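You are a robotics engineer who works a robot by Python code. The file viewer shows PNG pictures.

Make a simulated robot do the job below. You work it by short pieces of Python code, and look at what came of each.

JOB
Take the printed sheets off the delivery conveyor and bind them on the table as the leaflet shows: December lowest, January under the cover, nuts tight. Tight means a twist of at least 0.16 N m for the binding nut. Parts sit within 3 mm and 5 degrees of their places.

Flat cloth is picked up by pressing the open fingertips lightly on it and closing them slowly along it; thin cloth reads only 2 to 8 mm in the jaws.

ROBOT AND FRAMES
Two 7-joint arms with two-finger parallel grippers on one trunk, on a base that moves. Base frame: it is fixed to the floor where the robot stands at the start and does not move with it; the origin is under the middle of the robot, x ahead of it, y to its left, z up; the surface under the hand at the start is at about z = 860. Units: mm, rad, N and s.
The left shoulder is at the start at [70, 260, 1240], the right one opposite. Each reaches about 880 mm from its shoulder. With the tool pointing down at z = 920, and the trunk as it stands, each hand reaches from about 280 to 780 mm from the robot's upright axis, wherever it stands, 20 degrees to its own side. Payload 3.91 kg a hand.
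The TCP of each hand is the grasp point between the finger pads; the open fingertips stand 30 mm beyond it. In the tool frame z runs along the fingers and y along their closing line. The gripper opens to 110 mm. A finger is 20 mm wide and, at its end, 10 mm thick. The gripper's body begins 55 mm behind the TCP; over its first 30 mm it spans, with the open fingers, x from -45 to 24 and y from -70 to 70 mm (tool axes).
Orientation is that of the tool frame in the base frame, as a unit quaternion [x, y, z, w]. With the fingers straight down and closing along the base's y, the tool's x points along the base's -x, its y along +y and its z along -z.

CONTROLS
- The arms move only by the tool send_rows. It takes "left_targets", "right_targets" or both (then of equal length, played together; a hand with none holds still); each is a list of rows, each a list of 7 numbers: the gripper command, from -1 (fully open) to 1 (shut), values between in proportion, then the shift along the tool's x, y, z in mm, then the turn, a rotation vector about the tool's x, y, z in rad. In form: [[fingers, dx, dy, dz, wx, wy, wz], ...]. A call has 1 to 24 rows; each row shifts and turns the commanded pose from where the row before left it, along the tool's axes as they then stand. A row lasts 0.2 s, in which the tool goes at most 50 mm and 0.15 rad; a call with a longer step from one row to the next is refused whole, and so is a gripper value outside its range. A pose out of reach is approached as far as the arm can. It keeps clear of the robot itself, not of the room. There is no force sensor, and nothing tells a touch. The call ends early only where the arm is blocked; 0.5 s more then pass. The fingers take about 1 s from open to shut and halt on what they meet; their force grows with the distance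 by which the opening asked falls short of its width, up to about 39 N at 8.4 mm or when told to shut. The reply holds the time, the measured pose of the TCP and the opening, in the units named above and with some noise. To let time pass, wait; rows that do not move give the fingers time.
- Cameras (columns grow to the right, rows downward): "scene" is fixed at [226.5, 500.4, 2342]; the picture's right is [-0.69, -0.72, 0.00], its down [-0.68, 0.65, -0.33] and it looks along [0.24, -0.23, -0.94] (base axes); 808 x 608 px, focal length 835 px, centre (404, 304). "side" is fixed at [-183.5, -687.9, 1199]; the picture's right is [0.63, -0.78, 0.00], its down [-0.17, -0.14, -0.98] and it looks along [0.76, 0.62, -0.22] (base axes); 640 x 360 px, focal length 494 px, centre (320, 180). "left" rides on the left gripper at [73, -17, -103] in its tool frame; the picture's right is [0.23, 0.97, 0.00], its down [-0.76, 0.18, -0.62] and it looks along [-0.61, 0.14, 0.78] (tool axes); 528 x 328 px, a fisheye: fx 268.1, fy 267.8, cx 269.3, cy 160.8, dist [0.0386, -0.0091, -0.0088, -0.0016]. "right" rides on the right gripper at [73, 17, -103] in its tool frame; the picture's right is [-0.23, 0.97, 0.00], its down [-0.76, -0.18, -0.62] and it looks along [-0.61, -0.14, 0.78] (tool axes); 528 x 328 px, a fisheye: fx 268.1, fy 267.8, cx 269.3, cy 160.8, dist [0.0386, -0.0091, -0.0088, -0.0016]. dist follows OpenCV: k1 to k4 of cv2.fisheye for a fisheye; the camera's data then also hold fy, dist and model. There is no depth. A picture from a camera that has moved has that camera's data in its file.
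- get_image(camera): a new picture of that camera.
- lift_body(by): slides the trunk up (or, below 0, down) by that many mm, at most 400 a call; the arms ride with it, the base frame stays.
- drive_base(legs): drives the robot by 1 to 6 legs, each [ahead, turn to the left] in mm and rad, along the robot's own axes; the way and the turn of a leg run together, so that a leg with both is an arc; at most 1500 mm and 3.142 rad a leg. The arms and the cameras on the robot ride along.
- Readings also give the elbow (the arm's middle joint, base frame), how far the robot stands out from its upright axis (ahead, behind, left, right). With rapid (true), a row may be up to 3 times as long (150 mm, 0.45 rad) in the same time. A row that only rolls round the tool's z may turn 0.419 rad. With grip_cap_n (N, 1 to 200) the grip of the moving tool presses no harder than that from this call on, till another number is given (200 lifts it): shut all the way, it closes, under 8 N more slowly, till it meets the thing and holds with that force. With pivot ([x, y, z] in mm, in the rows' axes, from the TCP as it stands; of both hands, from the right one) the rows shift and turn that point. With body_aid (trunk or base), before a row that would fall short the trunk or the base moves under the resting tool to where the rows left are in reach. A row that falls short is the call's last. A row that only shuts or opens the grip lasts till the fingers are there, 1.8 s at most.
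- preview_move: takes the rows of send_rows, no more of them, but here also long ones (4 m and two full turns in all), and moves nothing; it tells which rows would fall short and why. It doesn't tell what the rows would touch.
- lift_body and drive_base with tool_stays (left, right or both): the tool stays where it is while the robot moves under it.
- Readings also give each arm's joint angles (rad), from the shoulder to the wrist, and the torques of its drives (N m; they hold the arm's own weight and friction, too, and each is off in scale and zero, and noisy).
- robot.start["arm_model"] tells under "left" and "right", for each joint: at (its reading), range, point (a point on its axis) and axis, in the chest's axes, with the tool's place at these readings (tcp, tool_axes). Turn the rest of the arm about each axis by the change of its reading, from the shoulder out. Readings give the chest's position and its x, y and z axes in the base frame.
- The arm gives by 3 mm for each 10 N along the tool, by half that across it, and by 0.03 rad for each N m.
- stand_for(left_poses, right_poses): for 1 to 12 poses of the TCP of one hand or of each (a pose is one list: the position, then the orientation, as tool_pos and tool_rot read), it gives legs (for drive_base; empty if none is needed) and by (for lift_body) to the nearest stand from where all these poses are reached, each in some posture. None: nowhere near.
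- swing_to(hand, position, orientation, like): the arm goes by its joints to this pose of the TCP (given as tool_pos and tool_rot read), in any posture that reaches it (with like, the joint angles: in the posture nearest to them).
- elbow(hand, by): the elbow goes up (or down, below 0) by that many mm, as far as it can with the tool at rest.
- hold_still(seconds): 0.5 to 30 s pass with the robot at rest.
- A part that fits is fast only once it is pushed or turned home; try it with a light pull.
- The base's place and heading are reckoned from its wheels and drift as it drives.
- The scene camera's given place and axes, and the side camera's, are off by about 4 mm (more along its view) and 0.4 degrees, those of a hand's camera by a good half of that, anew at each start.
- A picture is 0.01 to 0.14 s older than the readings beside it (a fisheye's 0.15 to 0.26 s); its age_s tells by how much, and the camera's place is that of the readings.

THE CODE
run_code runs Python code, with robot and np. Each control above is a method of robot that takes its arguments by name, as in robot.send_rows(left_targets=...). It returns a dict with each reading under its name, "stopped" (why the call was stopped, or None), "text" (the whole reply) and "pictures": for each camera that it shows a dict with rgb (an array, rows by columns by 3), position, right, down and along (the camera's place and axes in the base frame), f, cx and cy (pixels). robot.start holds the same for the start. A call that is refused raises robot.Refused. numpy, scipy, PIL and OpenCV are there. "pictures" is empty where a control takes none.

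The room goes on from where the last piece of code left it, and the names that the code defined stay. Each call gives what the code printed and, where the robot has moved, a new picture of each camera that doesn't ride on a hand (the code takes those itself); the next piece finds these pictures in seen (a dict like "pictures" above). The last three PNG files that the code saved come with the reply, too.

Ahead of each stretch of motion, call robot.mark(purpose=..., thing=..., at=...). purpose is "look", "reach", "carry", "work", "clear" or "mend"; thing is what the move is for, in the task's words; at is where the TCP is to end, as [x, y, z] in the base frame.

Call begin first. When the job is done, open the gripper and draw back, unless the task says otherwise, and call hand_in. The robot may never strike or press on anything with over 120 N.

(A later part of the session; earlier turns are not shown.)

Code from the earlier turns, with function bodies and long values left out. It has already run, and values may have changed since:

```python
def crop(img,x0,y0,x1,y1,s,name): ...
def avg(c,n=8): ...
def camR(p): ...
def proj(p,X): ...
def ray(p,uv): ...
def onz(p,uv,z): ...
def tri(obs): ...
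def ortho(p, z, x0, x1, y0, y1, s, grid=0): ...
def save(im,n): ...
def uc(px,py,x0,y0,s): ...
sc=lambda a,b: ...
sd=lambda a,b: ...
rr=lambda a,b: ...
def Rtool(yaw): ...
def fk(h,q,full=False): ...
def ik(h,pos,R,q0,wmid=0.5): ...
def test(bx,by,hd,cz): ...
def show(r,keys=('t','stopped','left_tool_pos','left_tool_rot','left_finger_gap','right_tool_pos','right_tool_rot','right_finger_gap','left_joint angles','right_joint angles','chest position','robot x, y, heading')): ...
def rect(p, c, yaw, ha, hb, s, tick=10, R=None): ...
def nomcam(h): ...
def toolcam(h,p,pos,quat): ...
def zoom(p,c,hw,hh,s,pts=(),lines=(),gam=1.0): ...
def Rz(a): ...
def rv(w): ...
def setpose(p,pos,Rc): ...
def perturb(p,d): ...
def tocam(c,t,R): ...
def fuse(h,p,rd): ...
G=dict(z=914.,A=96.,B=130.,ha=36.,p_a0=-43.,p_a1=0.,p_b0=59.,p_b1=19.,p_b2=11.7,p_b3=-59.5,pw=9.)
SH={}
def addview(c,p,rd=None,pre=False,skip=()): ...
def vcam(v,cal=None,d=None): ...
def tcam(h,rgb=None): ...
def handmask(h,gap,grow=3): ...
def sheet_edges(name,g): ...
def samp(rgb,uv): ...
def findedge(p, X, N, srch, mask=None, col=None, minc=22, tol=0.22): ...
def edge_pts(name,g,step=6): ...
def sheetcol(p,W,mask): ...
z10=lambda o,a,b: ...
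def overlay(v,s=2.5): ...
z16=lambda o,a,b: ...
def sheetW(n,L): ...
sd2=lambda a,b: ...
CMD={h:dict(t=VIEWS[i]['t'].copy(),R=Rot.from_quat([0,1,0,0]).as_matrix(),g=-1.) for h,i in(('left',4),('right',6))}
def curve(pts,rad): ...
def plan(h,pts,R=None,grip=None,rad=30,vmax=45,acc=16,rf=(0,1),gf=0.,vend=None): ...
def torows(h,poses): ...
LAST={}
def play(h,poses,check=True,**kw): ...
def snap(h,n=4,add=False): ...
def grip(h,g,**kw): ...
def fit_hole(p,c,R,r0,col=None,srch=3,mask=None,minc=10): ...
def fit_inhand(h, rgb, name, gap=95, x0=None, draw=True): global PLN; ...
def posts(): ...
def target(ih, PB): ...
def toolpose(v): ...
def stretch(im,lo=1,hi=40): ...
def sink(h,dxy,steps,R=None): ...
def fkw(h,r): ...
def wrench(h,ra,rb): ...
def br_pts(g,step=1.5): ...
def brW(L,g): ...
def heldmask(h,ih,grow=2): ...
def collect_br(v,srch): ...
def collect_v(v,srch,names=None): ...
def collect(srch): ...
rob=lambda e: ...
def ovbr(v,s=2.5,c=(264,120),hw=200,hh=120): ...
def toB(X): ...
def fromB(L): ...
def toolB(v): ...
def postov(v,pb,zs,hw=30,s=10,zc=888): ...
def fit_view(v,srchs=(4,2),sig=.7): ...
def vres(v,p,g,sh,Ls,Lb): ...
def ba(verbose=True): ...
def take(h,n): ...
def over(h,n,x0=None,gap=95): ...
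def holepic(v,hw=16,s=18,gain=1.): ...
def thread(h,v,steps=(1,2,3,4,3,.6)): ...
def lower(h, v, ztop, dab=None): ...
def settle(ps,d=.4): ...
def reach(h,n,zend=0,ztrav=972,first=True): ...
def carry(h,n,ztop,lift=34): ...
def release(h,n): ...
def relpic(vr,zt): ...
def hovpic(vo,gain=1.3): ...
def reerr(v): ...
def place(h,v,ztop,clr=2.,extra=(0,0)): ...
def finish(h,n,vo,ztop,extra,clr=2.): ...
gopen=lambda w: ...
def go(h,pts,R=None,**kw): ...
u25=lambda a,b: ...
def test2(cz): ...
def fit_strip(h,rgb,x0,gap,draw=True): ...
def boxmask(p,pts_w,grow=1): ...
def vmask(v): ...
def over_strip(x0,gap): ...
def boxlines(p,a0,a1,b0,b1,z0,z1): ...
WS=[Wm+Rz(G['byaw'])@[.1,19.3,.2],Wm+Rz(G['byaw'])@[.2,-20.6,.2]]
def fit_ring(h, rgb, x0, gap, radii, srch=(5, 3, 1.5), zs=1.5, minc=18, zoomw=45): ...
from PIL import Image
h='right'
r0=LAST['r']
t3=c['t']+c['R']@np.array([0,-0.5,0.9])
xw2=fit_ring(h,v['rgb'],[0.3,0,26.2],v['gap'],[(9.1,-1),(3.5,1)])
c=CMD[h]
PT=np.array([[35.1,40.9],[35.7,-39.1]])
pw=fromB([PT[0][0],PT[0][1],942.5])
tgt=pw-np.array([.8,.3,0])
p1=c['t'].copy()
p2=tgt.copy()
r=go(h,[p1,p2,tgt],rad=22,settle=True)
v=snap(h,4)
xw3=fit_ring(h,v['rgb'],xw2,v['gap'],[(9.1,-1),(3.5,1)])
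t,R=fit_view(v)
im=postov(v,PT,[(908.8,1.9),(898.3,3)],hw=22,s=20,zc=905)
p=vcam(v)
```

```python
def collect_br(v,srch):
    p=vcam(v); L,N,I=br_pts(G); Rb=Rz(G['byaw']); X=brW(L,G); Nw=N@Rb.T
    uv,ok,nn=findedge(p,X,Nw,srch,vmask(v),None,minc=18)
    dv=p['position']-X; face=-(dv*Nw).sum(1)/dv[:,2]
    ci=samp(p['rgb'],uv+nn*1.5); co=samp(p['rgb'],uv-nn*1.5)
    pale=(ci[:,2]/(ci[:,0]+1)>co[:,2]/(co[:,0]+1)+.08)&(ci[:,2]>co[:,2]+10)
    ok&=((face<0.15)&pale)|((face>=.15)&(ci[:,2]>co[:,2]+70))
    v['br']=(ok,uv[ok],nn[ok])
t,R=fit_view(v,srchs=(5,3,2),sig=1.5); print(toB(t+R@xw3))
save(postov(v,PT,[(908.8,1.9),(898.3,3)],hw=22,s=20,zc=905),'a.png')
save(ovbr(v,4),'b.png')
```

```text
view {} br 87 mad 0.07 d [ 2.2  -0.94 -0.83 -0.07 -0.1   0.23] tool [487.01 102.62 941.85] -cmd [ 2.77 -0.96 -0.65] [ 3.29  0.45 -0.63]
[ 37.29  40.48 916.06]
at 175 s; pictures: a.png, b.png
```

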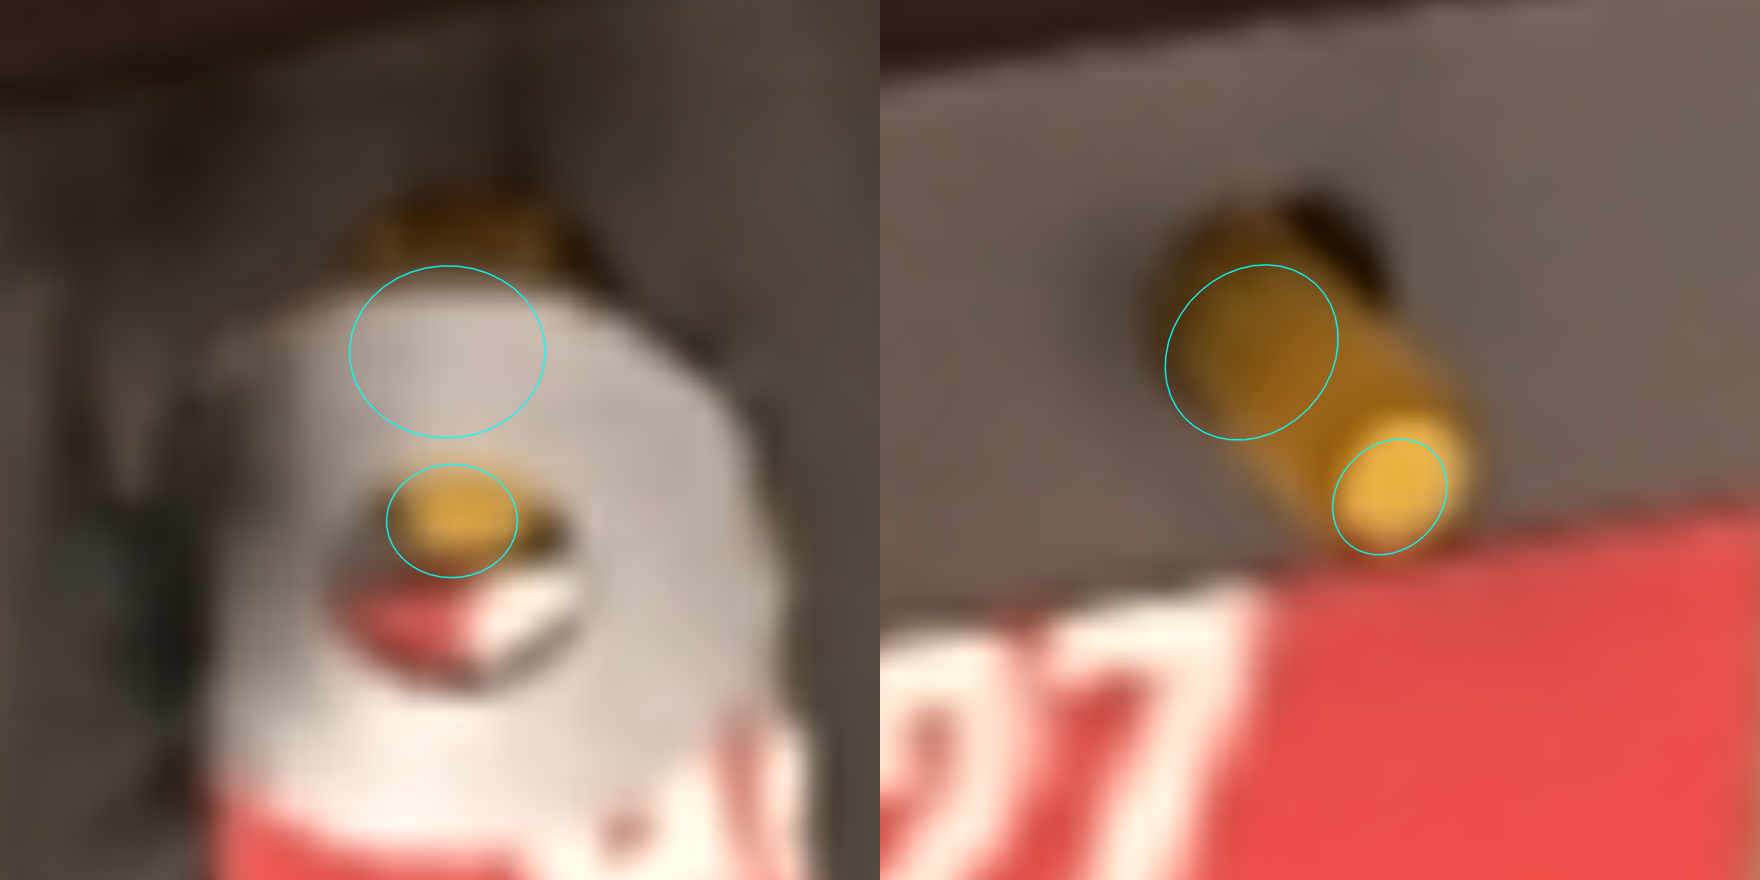

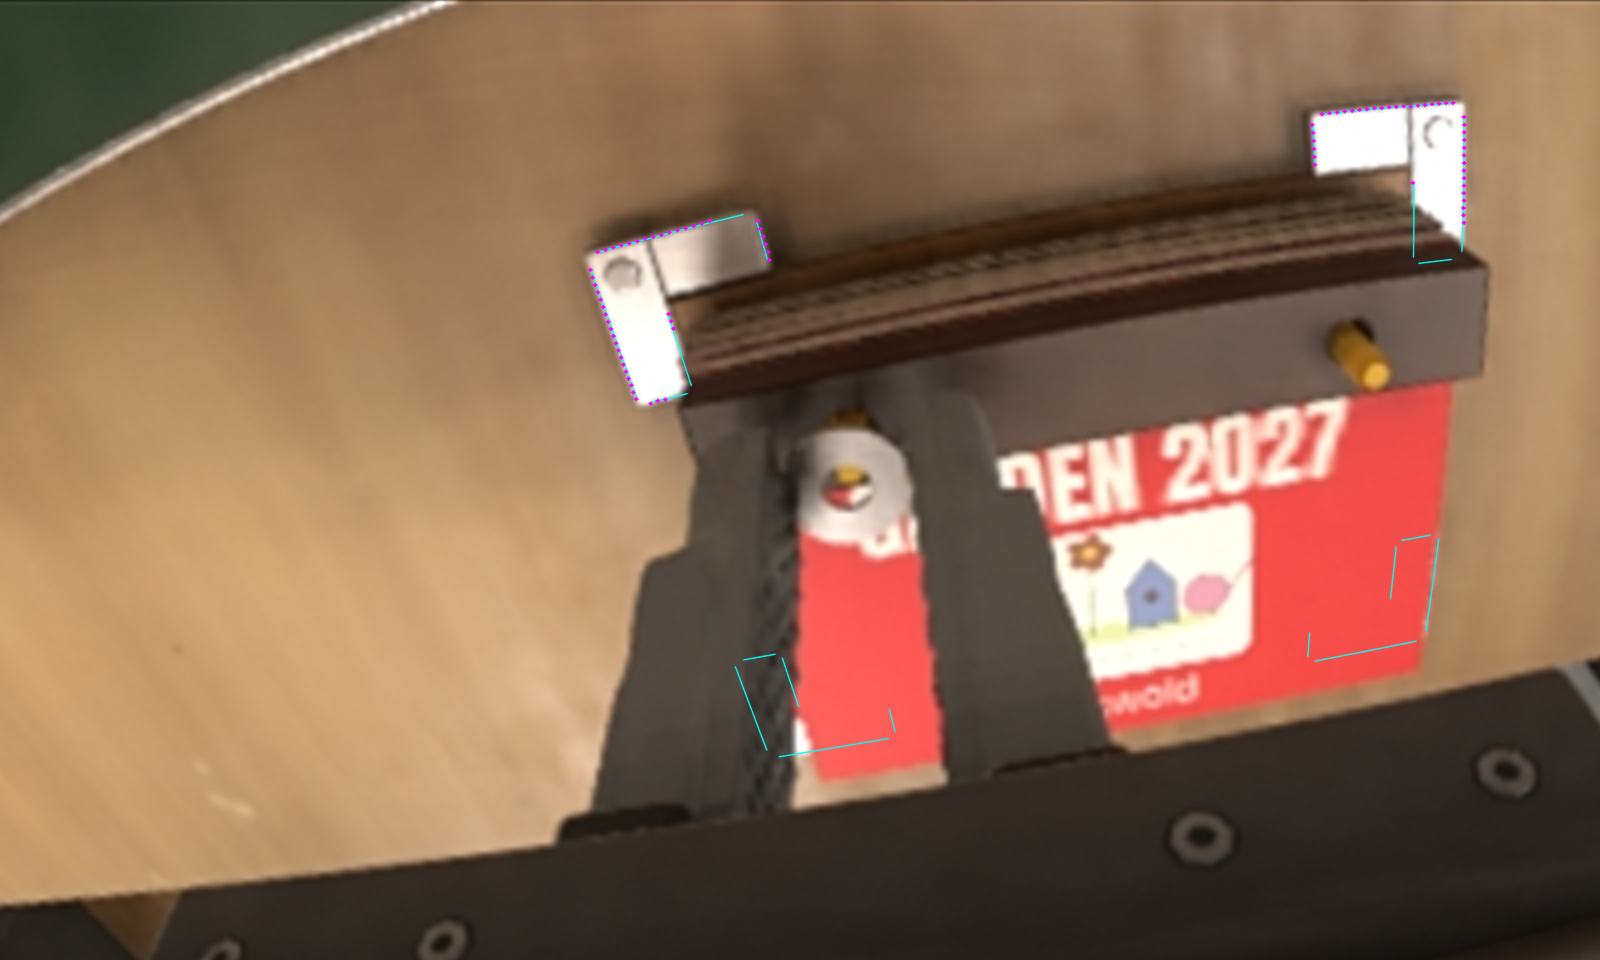

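```python
PT=np.array([[35.4,40.5],[36.2,-39.5]])
Rb=Rz(G['byaw'])
r1=LAST['r']
d=(Rb@np.array([-1.4,0,0]))[:2]
r=play(h,sink(h,d,[3,2,0]),check=False)
def look_w(x0):
    v=snap(h,4); v['usebr']=True; v['skip']=set(SH); v['held']=[]
    x=fit_ring(h,v['rgb'],x0,v['gap'],[(9.1,-1),(3.5,1)]); im=LAST['im']
    t,R=fit_view(v,srchs=(5,3,2),sig=1.5); print('washer B',toB(t+R@x0),toB(t+R@x))
    save(postov(v,PT,[(908.8,1.9)],hw=22,s=20,zc=905),'a.png')
    return v,x
v,x=look_w(xw3); print(wrench(h,r,r1))
```

```text
right 3 rows t 175.8 stopped None cmd [482.9 103.9 937.5] err [ 0.9 -1.7 -0.3] [ 4.2  1.6 -1.7] gap 17.6 chest z 1389.7 q [1.325, -0.328, -1.988, 1.422, -1.203, -0.182, 0.403]
ring [ 0.16 -0.22 25.35] n 60 edge {0: 0.11, 1: 0.06}
view {} br 88 mad 0.07 d [ 1.49 -1.05  1.74 -0.2  -0.06  0.1 ] tool [485.55 101.79 939.2 ] -cmd [ 2.68 -2.07  1.7 ] [ 2.81  0.36 -0.74]
washer B [ 36.04  39.37 913.42] [ 36.16  39.25 913.85]
[-0.18 -1.24  0.97  0.16  0.01 -0.04]
at 176 s; pictures: scene, side, a.png
```

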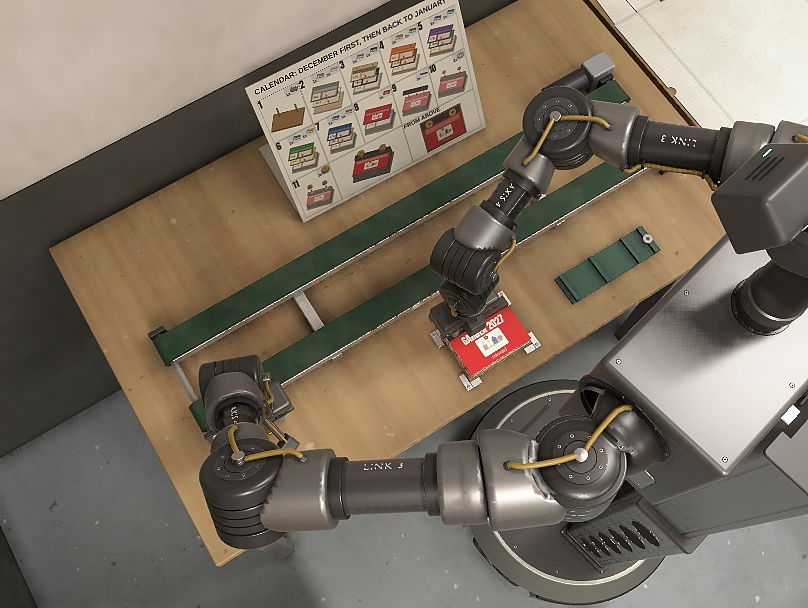

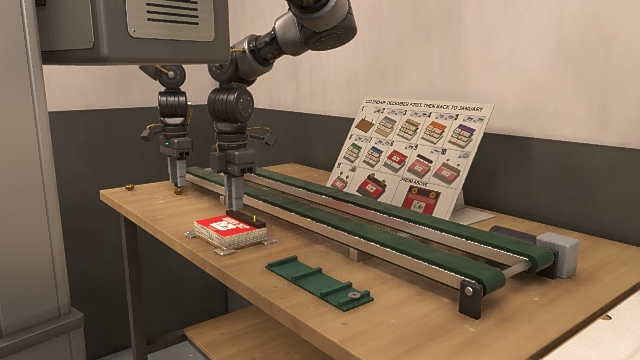

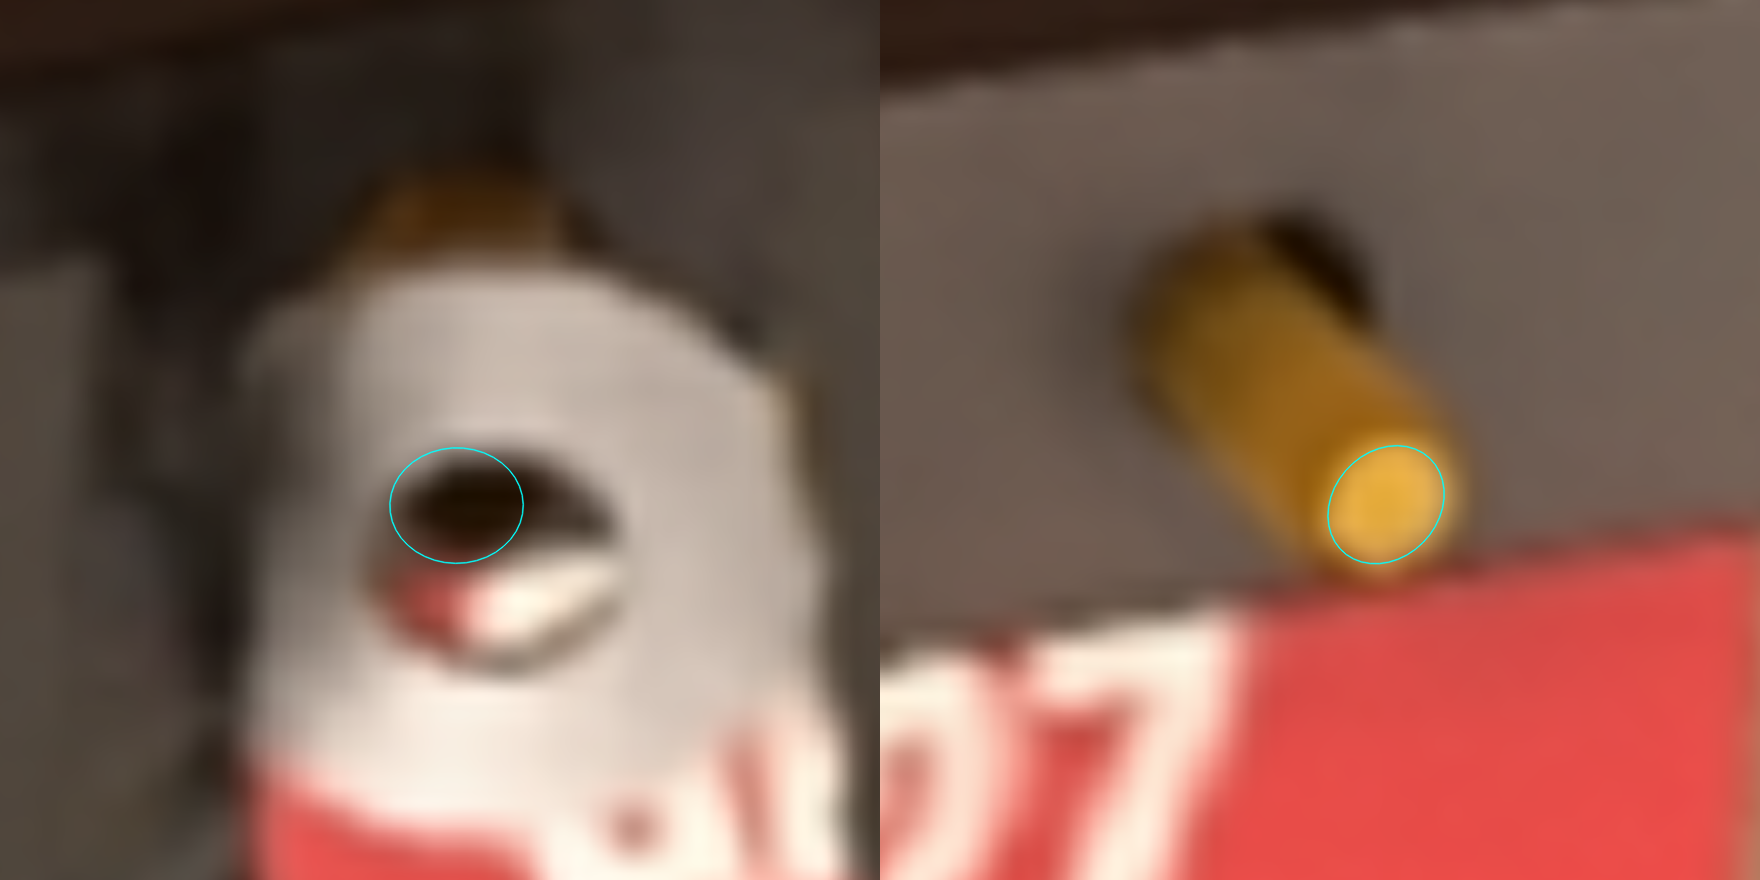

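```python
r1=LAST['r']
d=(Rb@np.array([-0.4,0.85,0]))[:2]
r=play(h,sink(h,d,[1.2,2.2,2.2,0]),check=False)
v,x=look_w(xw3); print(wrench(h,r,r1))
```

```text
right 4 rows t 176.8 stopped None cmd [482.6 104.8 931.9] err [ 0.7 -0.3  0.8] [ 4.2  1.6 -1.7] gap 17.6 chest z 1389.7 q [1.312, -0.333, -1.997, 1.405, -1.194, -0.185, 0.393]
ring [ 0.46 -0.31 25.03] n 69 edge {0: 0.22, 1: 0.01}
view {} br 87 mad 0.07 d [ 1.2  -2.01 -0.04 -0.16 -0.05  0.14] tool [484.56 102.44 933.07] -cmd [ 1.91 -2.33  1.17] [ 3.2   1.42 -0.56]
washer B [ 34.91  39.8  907.29] [ 35.34  39.79 908.04]
[ 0.13 -1.11  0.64  0.28  0.01 -0.03]
at 177 s; pictures: scene, side, a.png
```

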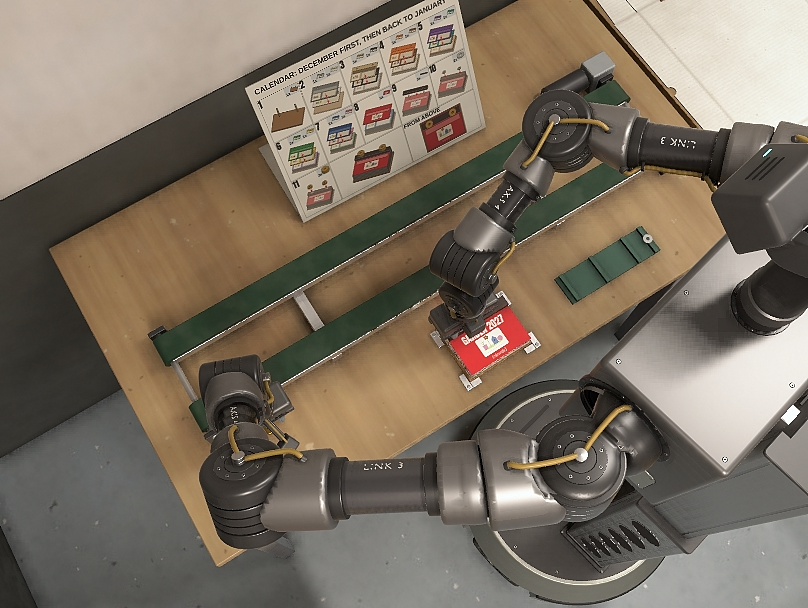

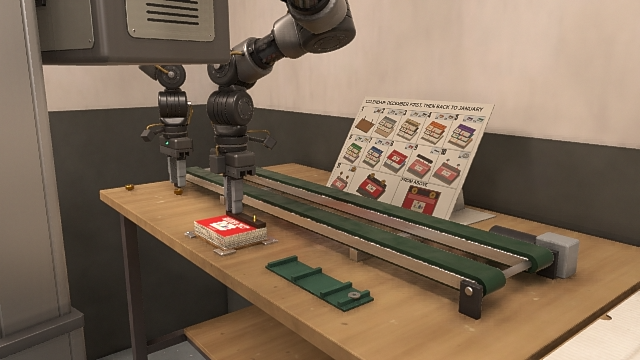

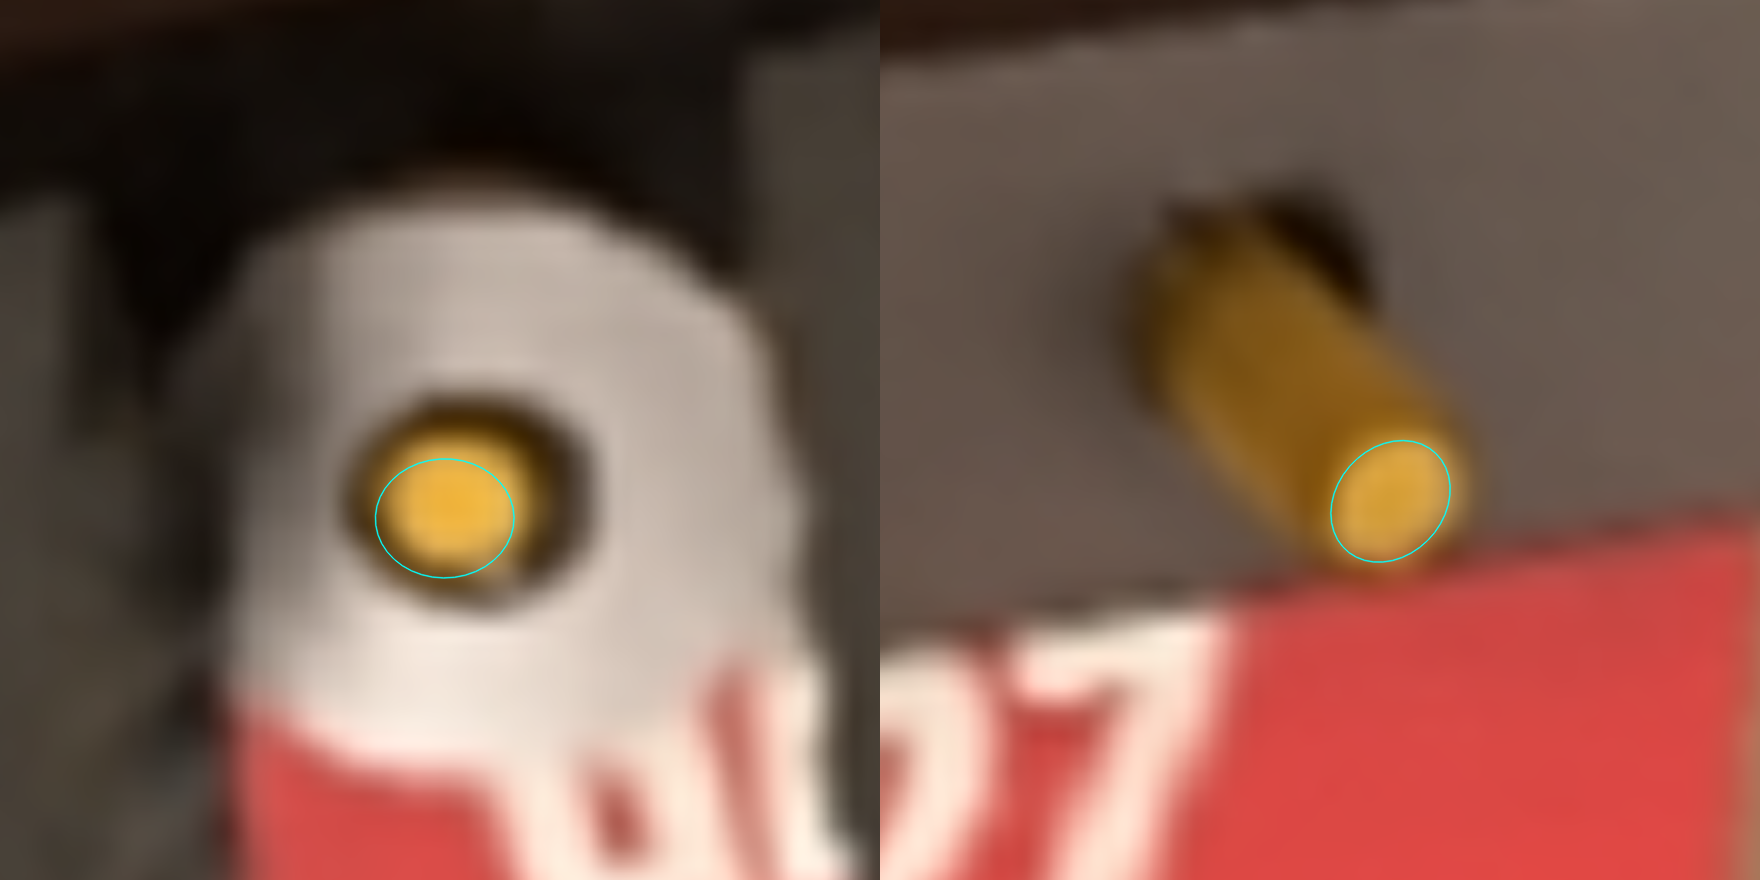

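```python
PT=np.array([[35.8,40.4],[36.2,-39.5]])
r1=LAST['r']
d=(Rb@np.array([0.2,0.3,0]))[:2]
ps=sink(h,d,[2.0,0]); ps.append((ps[-1][0],ps[-1][1],gopen(28)))
r=play(h,ps[:2],check=False); print(wrench(h,r,r1))
robot.mark(purpose='clear',thing='washer',at=CMD[h]['t'].tolist())
r=play(h,ps[2:],check=False,grip_cap_n=200)
v=snap(h,4); v['usebr']=True; v['skip']=set(SH); v['held']=[]
t,R=fit_view(v,srchs=(5,3,2),sig=1.5)
save(postov(v,PT,[(908.8,1.9),(899.9,9.1)],hw=30,s=14,zc=902),'a.png')
```

```text
right 2 rows t 177.6 stopped None cmd [482.9 105.  929.9] err [1.8 0.2 0.9] [ 6.2  1.4 -1.7] gap 17.6 chest z 1389.7 q [1.311, -0.333, -1.998, 1.4, -1.19, -0.185, 0.387]
[-0.2  -0.07 -0.51  0.14 -0.04  0.01]
right 1 rows t 178.2 stopped None cmd [482.9 105.  929.9] err [2.2 0.6 0.6] [ 4.2  1.6 -1.7] gap 28.6 chest z 1389.7 q [1.311, -0.335, -2.0, 1.396, -1.19, -0.183, 0.386]
view {} br 88 mad 0.08 d [ 1.07 -1.96 -0.73 -0.11 -0.02  0.04] tool [485.54 103.17 929.9 ] -cmd [ 2.64 -1.86 -0.  ] [ 2.31  1.27 -1.46]
at 178 s; pictures: scene, side, a.png
```

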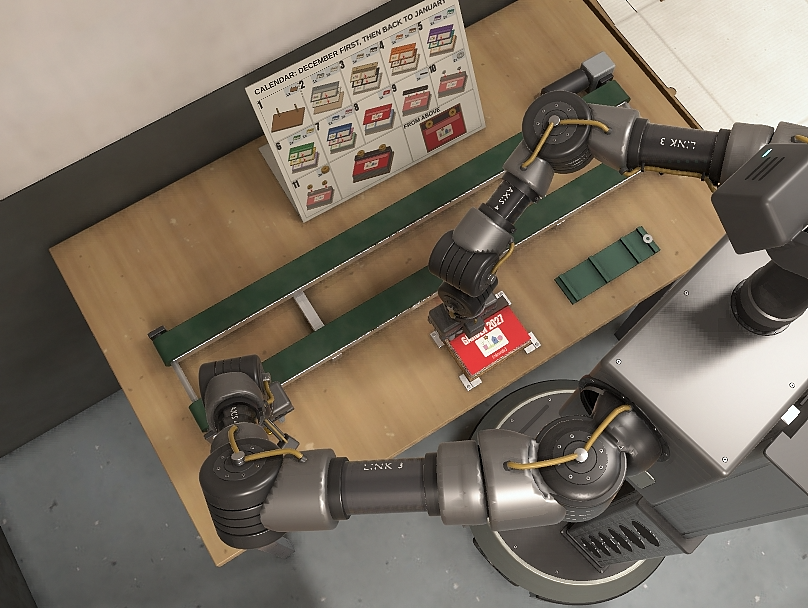

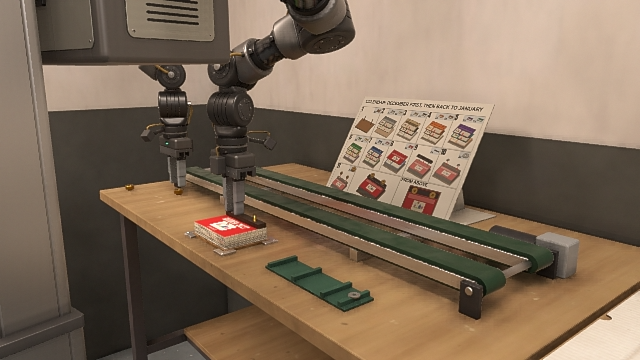

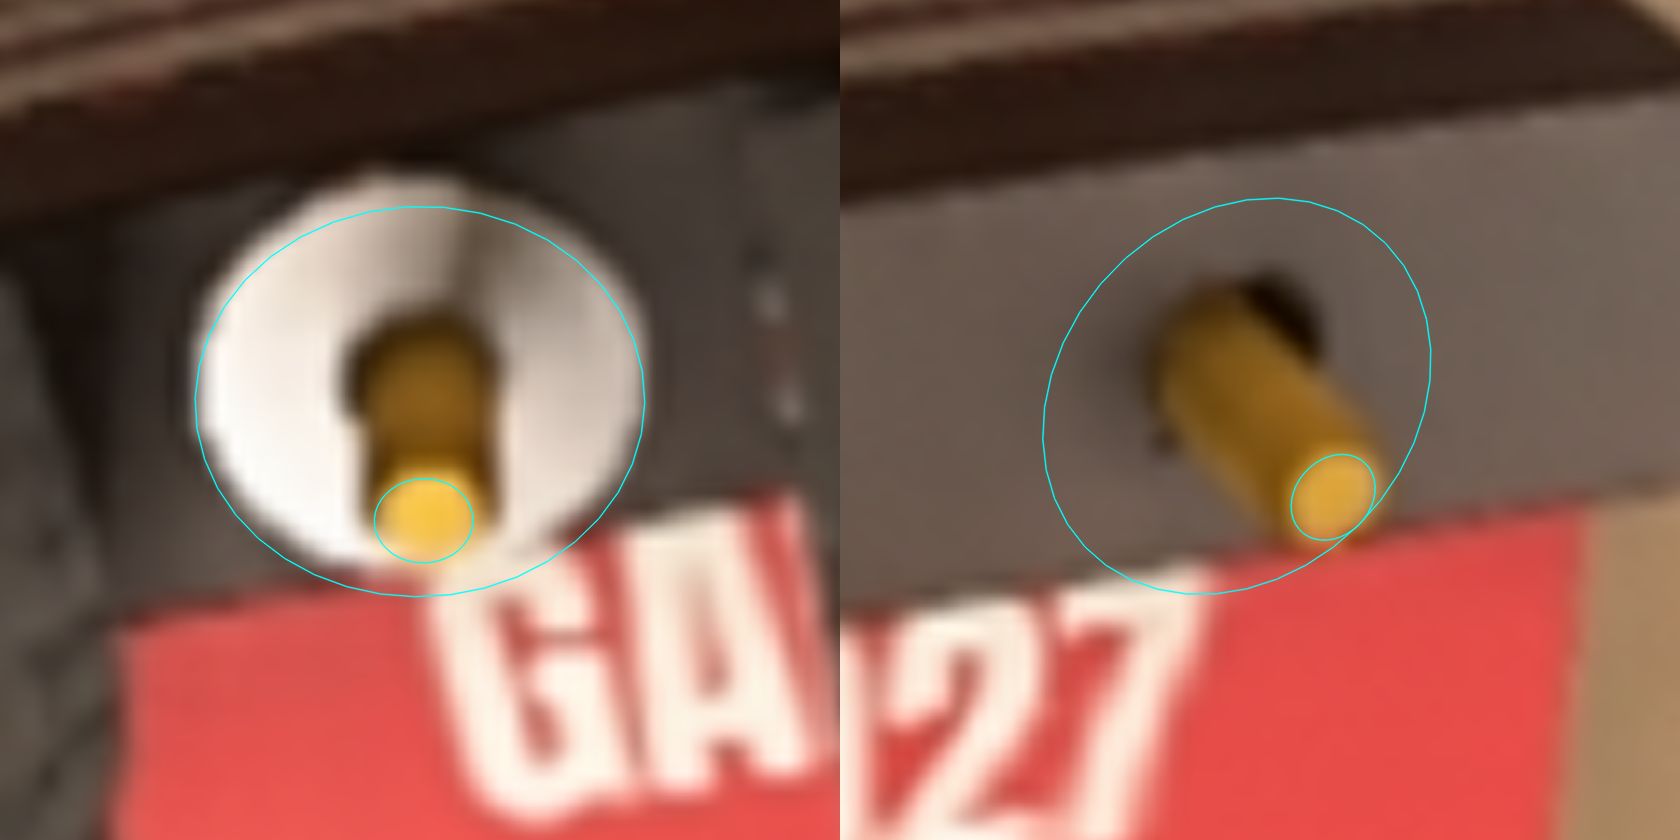

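```python
c=CMD[h]
print(WS, toB(np.array(WS[0])), toB(np.array(WS[1])))
g2=np.array([372.3,-254.4,894.2]); g2[:2]+=(np.array(WS[1])-np.array(WS[0]))[:2]
hov=g2+[0,0,10]
robot.mark(purpose='reach',thing='washer',at=g2.tolist())
p1=c['t'].copy(); p1[2]=957; p2=hov.copy(); p2[2]=950
r=go(h,[p1,p2,hov],rad=22,settle=True)
v=snap(h,4)
x=fit_ring(h,v['rgb'],[0,0,36.3],v['gap'],[(9.1,-1),(3.5,1)],srch=(7,4,2,1.5))
save(LAST['im'],'a.png')
```

```text
[array([ 373.82, -258.07,  869.5 ]), array([ 365.74, -297.14,  869.5 ])] [   0.48 -336.15  869.5 ] [   0.58 -376.05  869.5 ]
right 16 rows t 181.6 stopped None cmd [ 364.2 -293.5  904.2] err [ 2.2 -2.3 -1. ] [ 4.2  1.6 -1.7] gap 28.6 chest z 1386.4 q [1.175, 0.792, -2.19, 2.297, -0.988, -0.784, -0.012]
ring [-2.13  0.41 35.8 ] n 96 edge {0: 0.08, 1: 0.06}
at 182 s; pictures: scene, side, a.png
```

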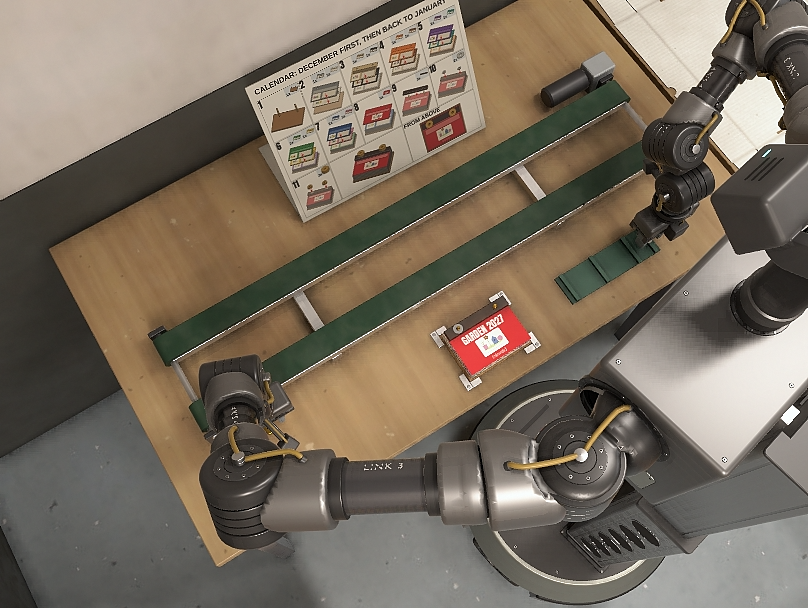

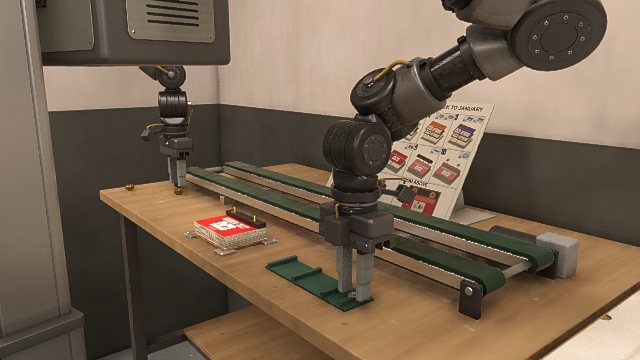

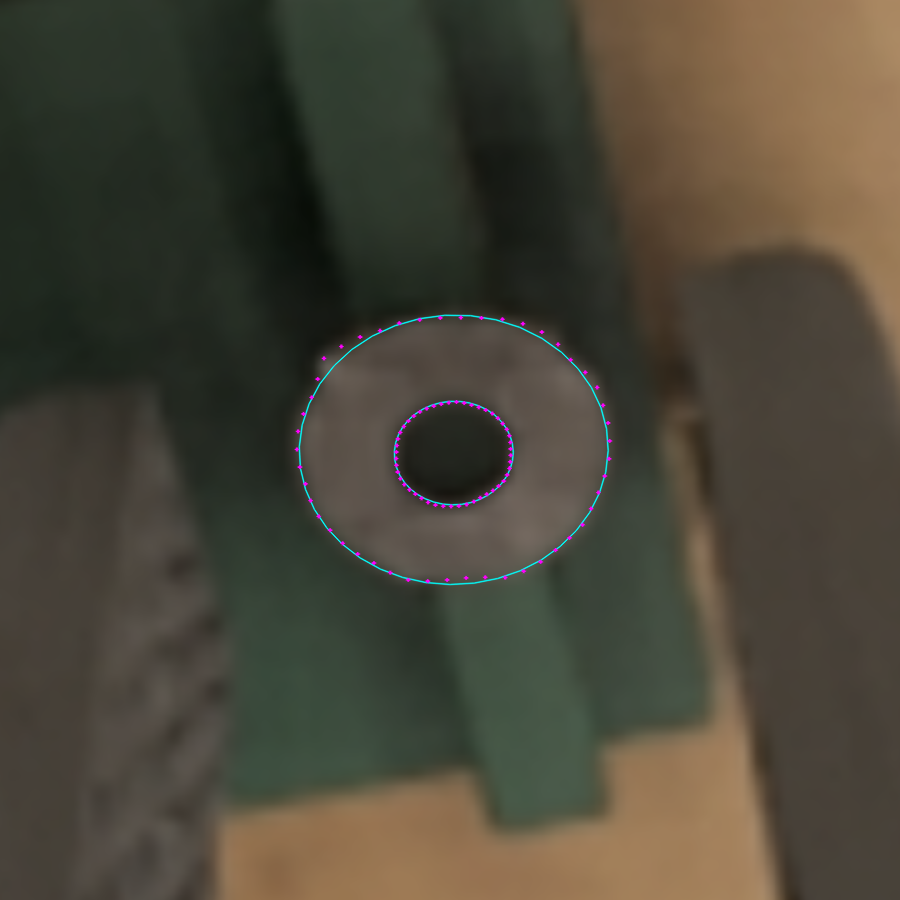

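```python
c=CMD[h]; t0=c['t'].copy(); r0=LAST['r']
t1=t0+c['R']@np.array([-1.4,0.4,4.]); t2=t0+c['R']@np.array([-1.4,0.4,10.0])
r=play(h,[(t1,c['R'],c['g']),(t1*.3+t2*.7,c['R'],c['g']),(t2,c['R'],c['g']),(t2,c['R'],1.0)],check=False,grip_cap_n=9)
v=snap(h,4)
xw2=fit_ring(h,v['rgb'],[0,0,26],v['gap'],[(9.1,-1),(3.5,1)])
save(LAST['im'],'a.png'); print(wrench(h,r,r0))
```

```text
right 4 rows t 183.8 stopped None cmd [ 362.8 -293.6  894.2] err [ 0.7 -2.   1.2] [ 4.2  1.6 -1.7] gap 17.6 chest z 1386.4 q [1.143, 0.794, -2.185, 2.272, -0.962, -0.796, -0.047]
ring [ 0.89 -0.37 25.75] n 76 edge {0: 0.08, 1: 0.09}
[ 0.48  0.3   1.04  0.08 -0.04  0.03]
at 184 s; pictures: scene, side, a.png
```

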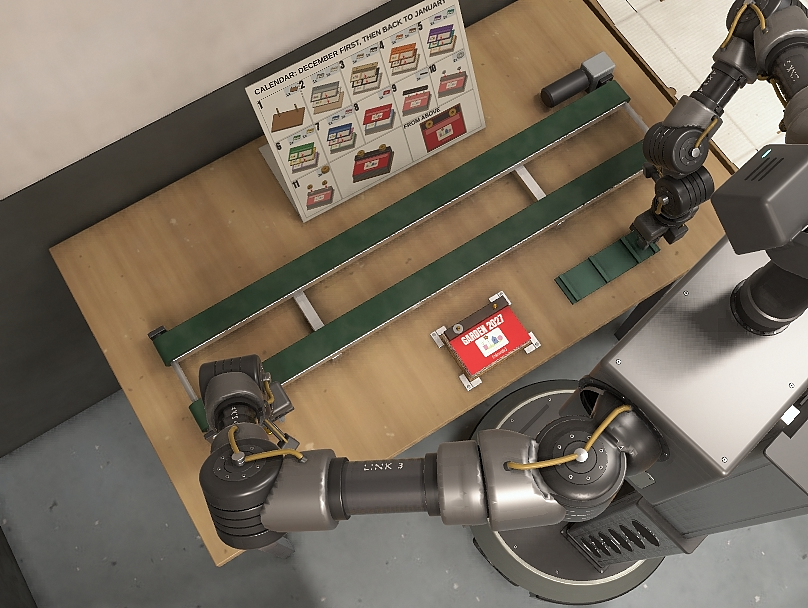

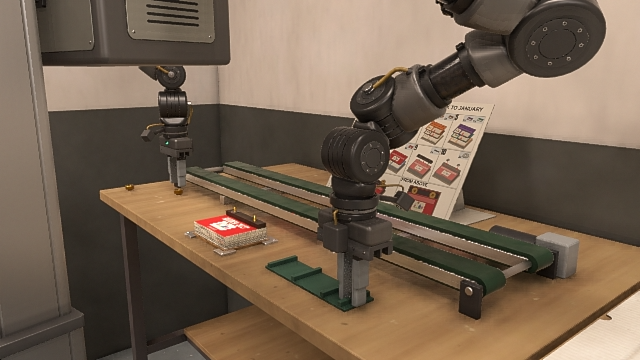

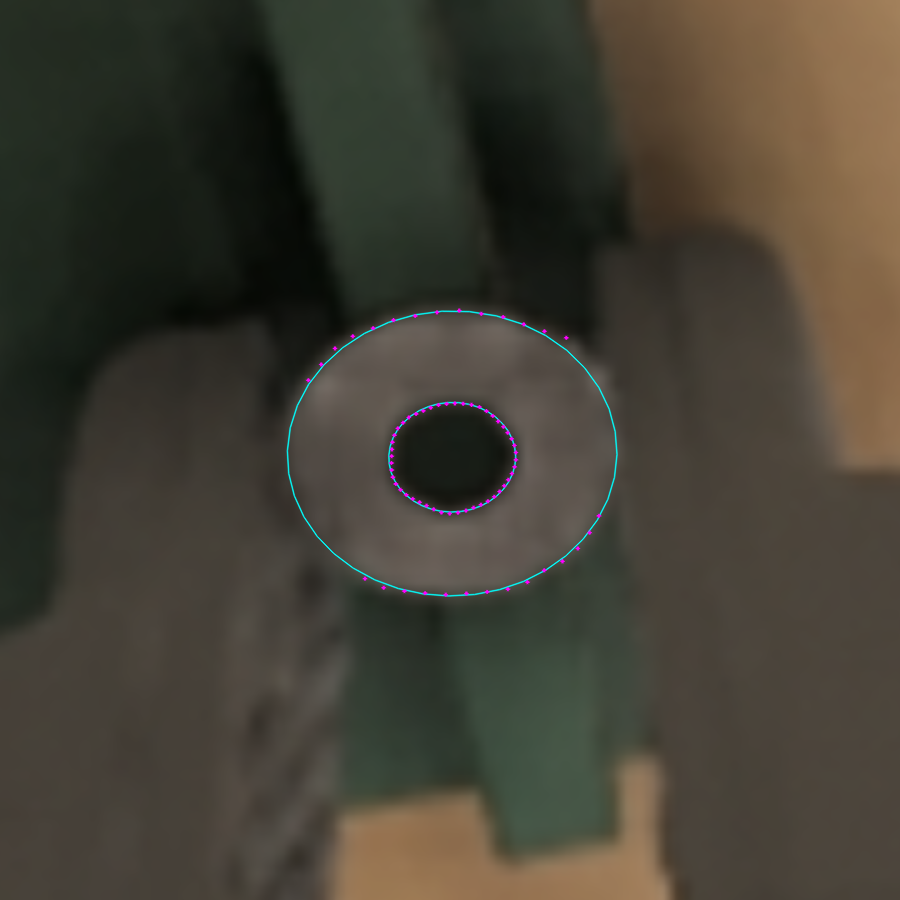

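```python
c=CMD[h]
pw=fromB([PT[1][0],PT[1][1],939.5]); tgt=pw-np.array([2.6,-1.3,0]); tgt[:2]-=(c['R']@xw2)[:2]
robot.mark(purpose='carry',thing='washer',at=[tgt[0],tgt[1],930.])
p1=c['t'].copy(); p1[2]=955; p2=tgt.copy(); p2[2]=957
r=go(h,[p1,p2,tgt],rad=22,settle=True)
v,x=look_w(xw2)
```

```text
right 14 rows t 186.8 stopped None cmd [466.1  26.1 939.5] err [ 1.9  1.2 -1. ] [ 4.4  3.6 -1.7] gap 17.6 chest z 1386.3 q [1.342, -0.147, -2.004, 1.731, -1.208, -0.284, 0.513]
ring [ 0.86 -0.12 25.77] n 65 edge {0: 0.03, 1: 0.09}
view {} br 96 mad 0.13 d [-0.01 -2.8   2.01 -0.06 -0.01  0.23] tool [467.65  24.61 940.24] -cmd [ 1.57 -1.47  0.74] [ 2.49  2.71 -1.67]
washer B [ 35.15 -39.83 914.49] [ 35.11 -40.08 914.47]
at 187 s; pictures: scene, side, a.png
```

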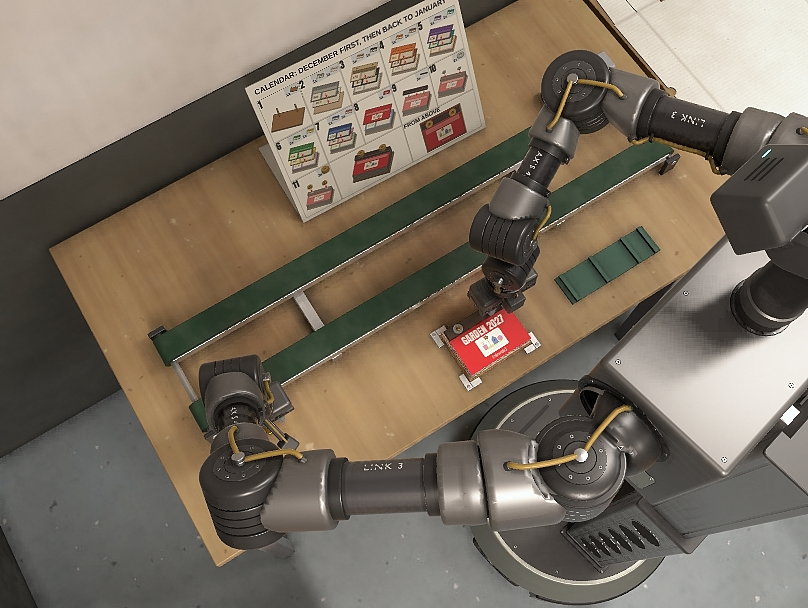

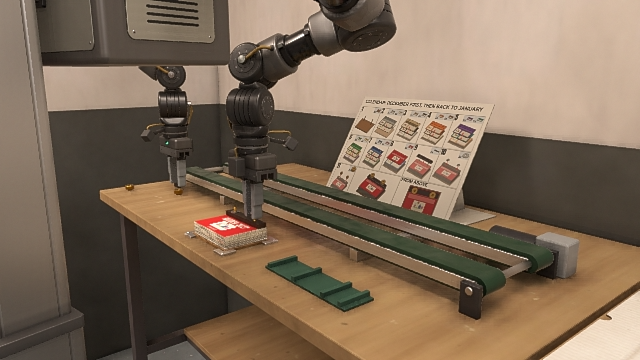

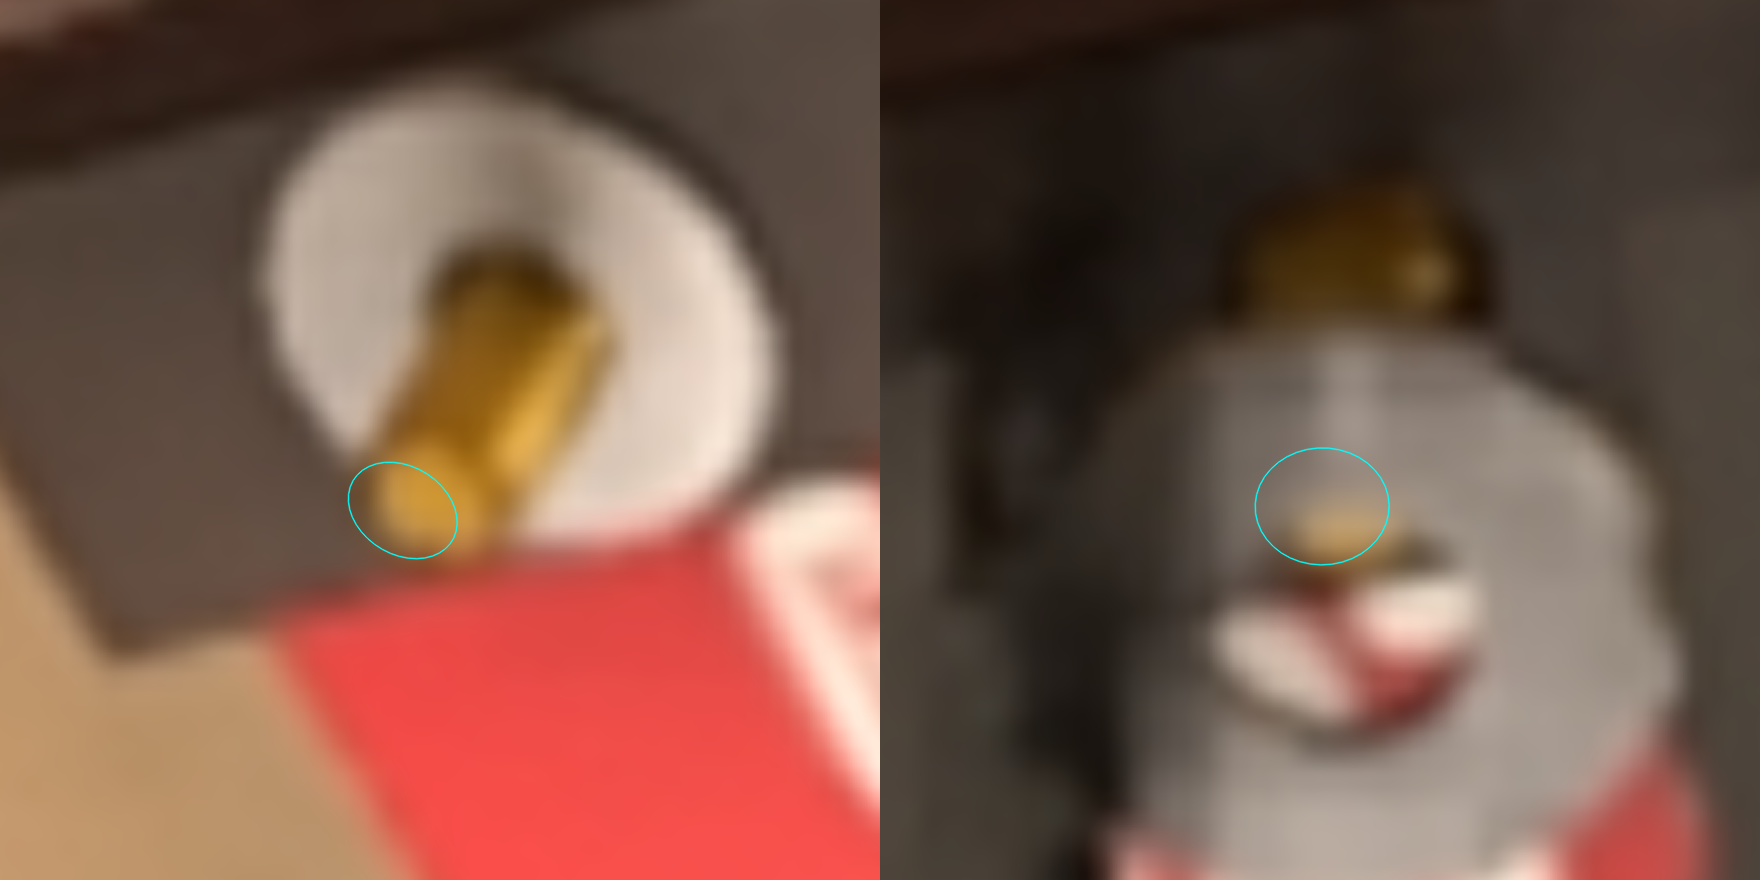

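```python
r1=LAST['r']
d=(Rb@np.array([0.85,0.2,0]))[:2]
r=play(h,sink(h,d,[1.8,2.4,2.4,0]),check=False)
v,x=look_w(xw2); print(wrench(h,r,r1))
```

```text
right 4 rows t 187.6 stopped None cmd [466.9  26.1 932.9] err [ 1.5 -1.7  0.8] [ 4.2  1.6 -1.7] gap 17.6 chest z 1386.3 q [1.333, -0.143, -2.011, 1.723, -1.201, -0.291, 0.499]
ring [ 0.89 -0.33 25.71] n 71 edge {0: 0.31, 1: 0.1}
view {} br 97 mad 0.12 d [ 1.16 -1.03 -0.18 -0.11 -0.01 -0.01] tool [468.64  23.63 934.3 ] -cmd [ 1.69 -2.47  1.4 ] [ 2.78  0.92 -0.28]
washer B [ 36.36 -40.57 908.55] [ 36.36 -40.6  908.59]
[ 0.14  0.45  0.4  -0.11 -0.05 -0.08]
at 188 s; pictures: scene, side, a.png
```

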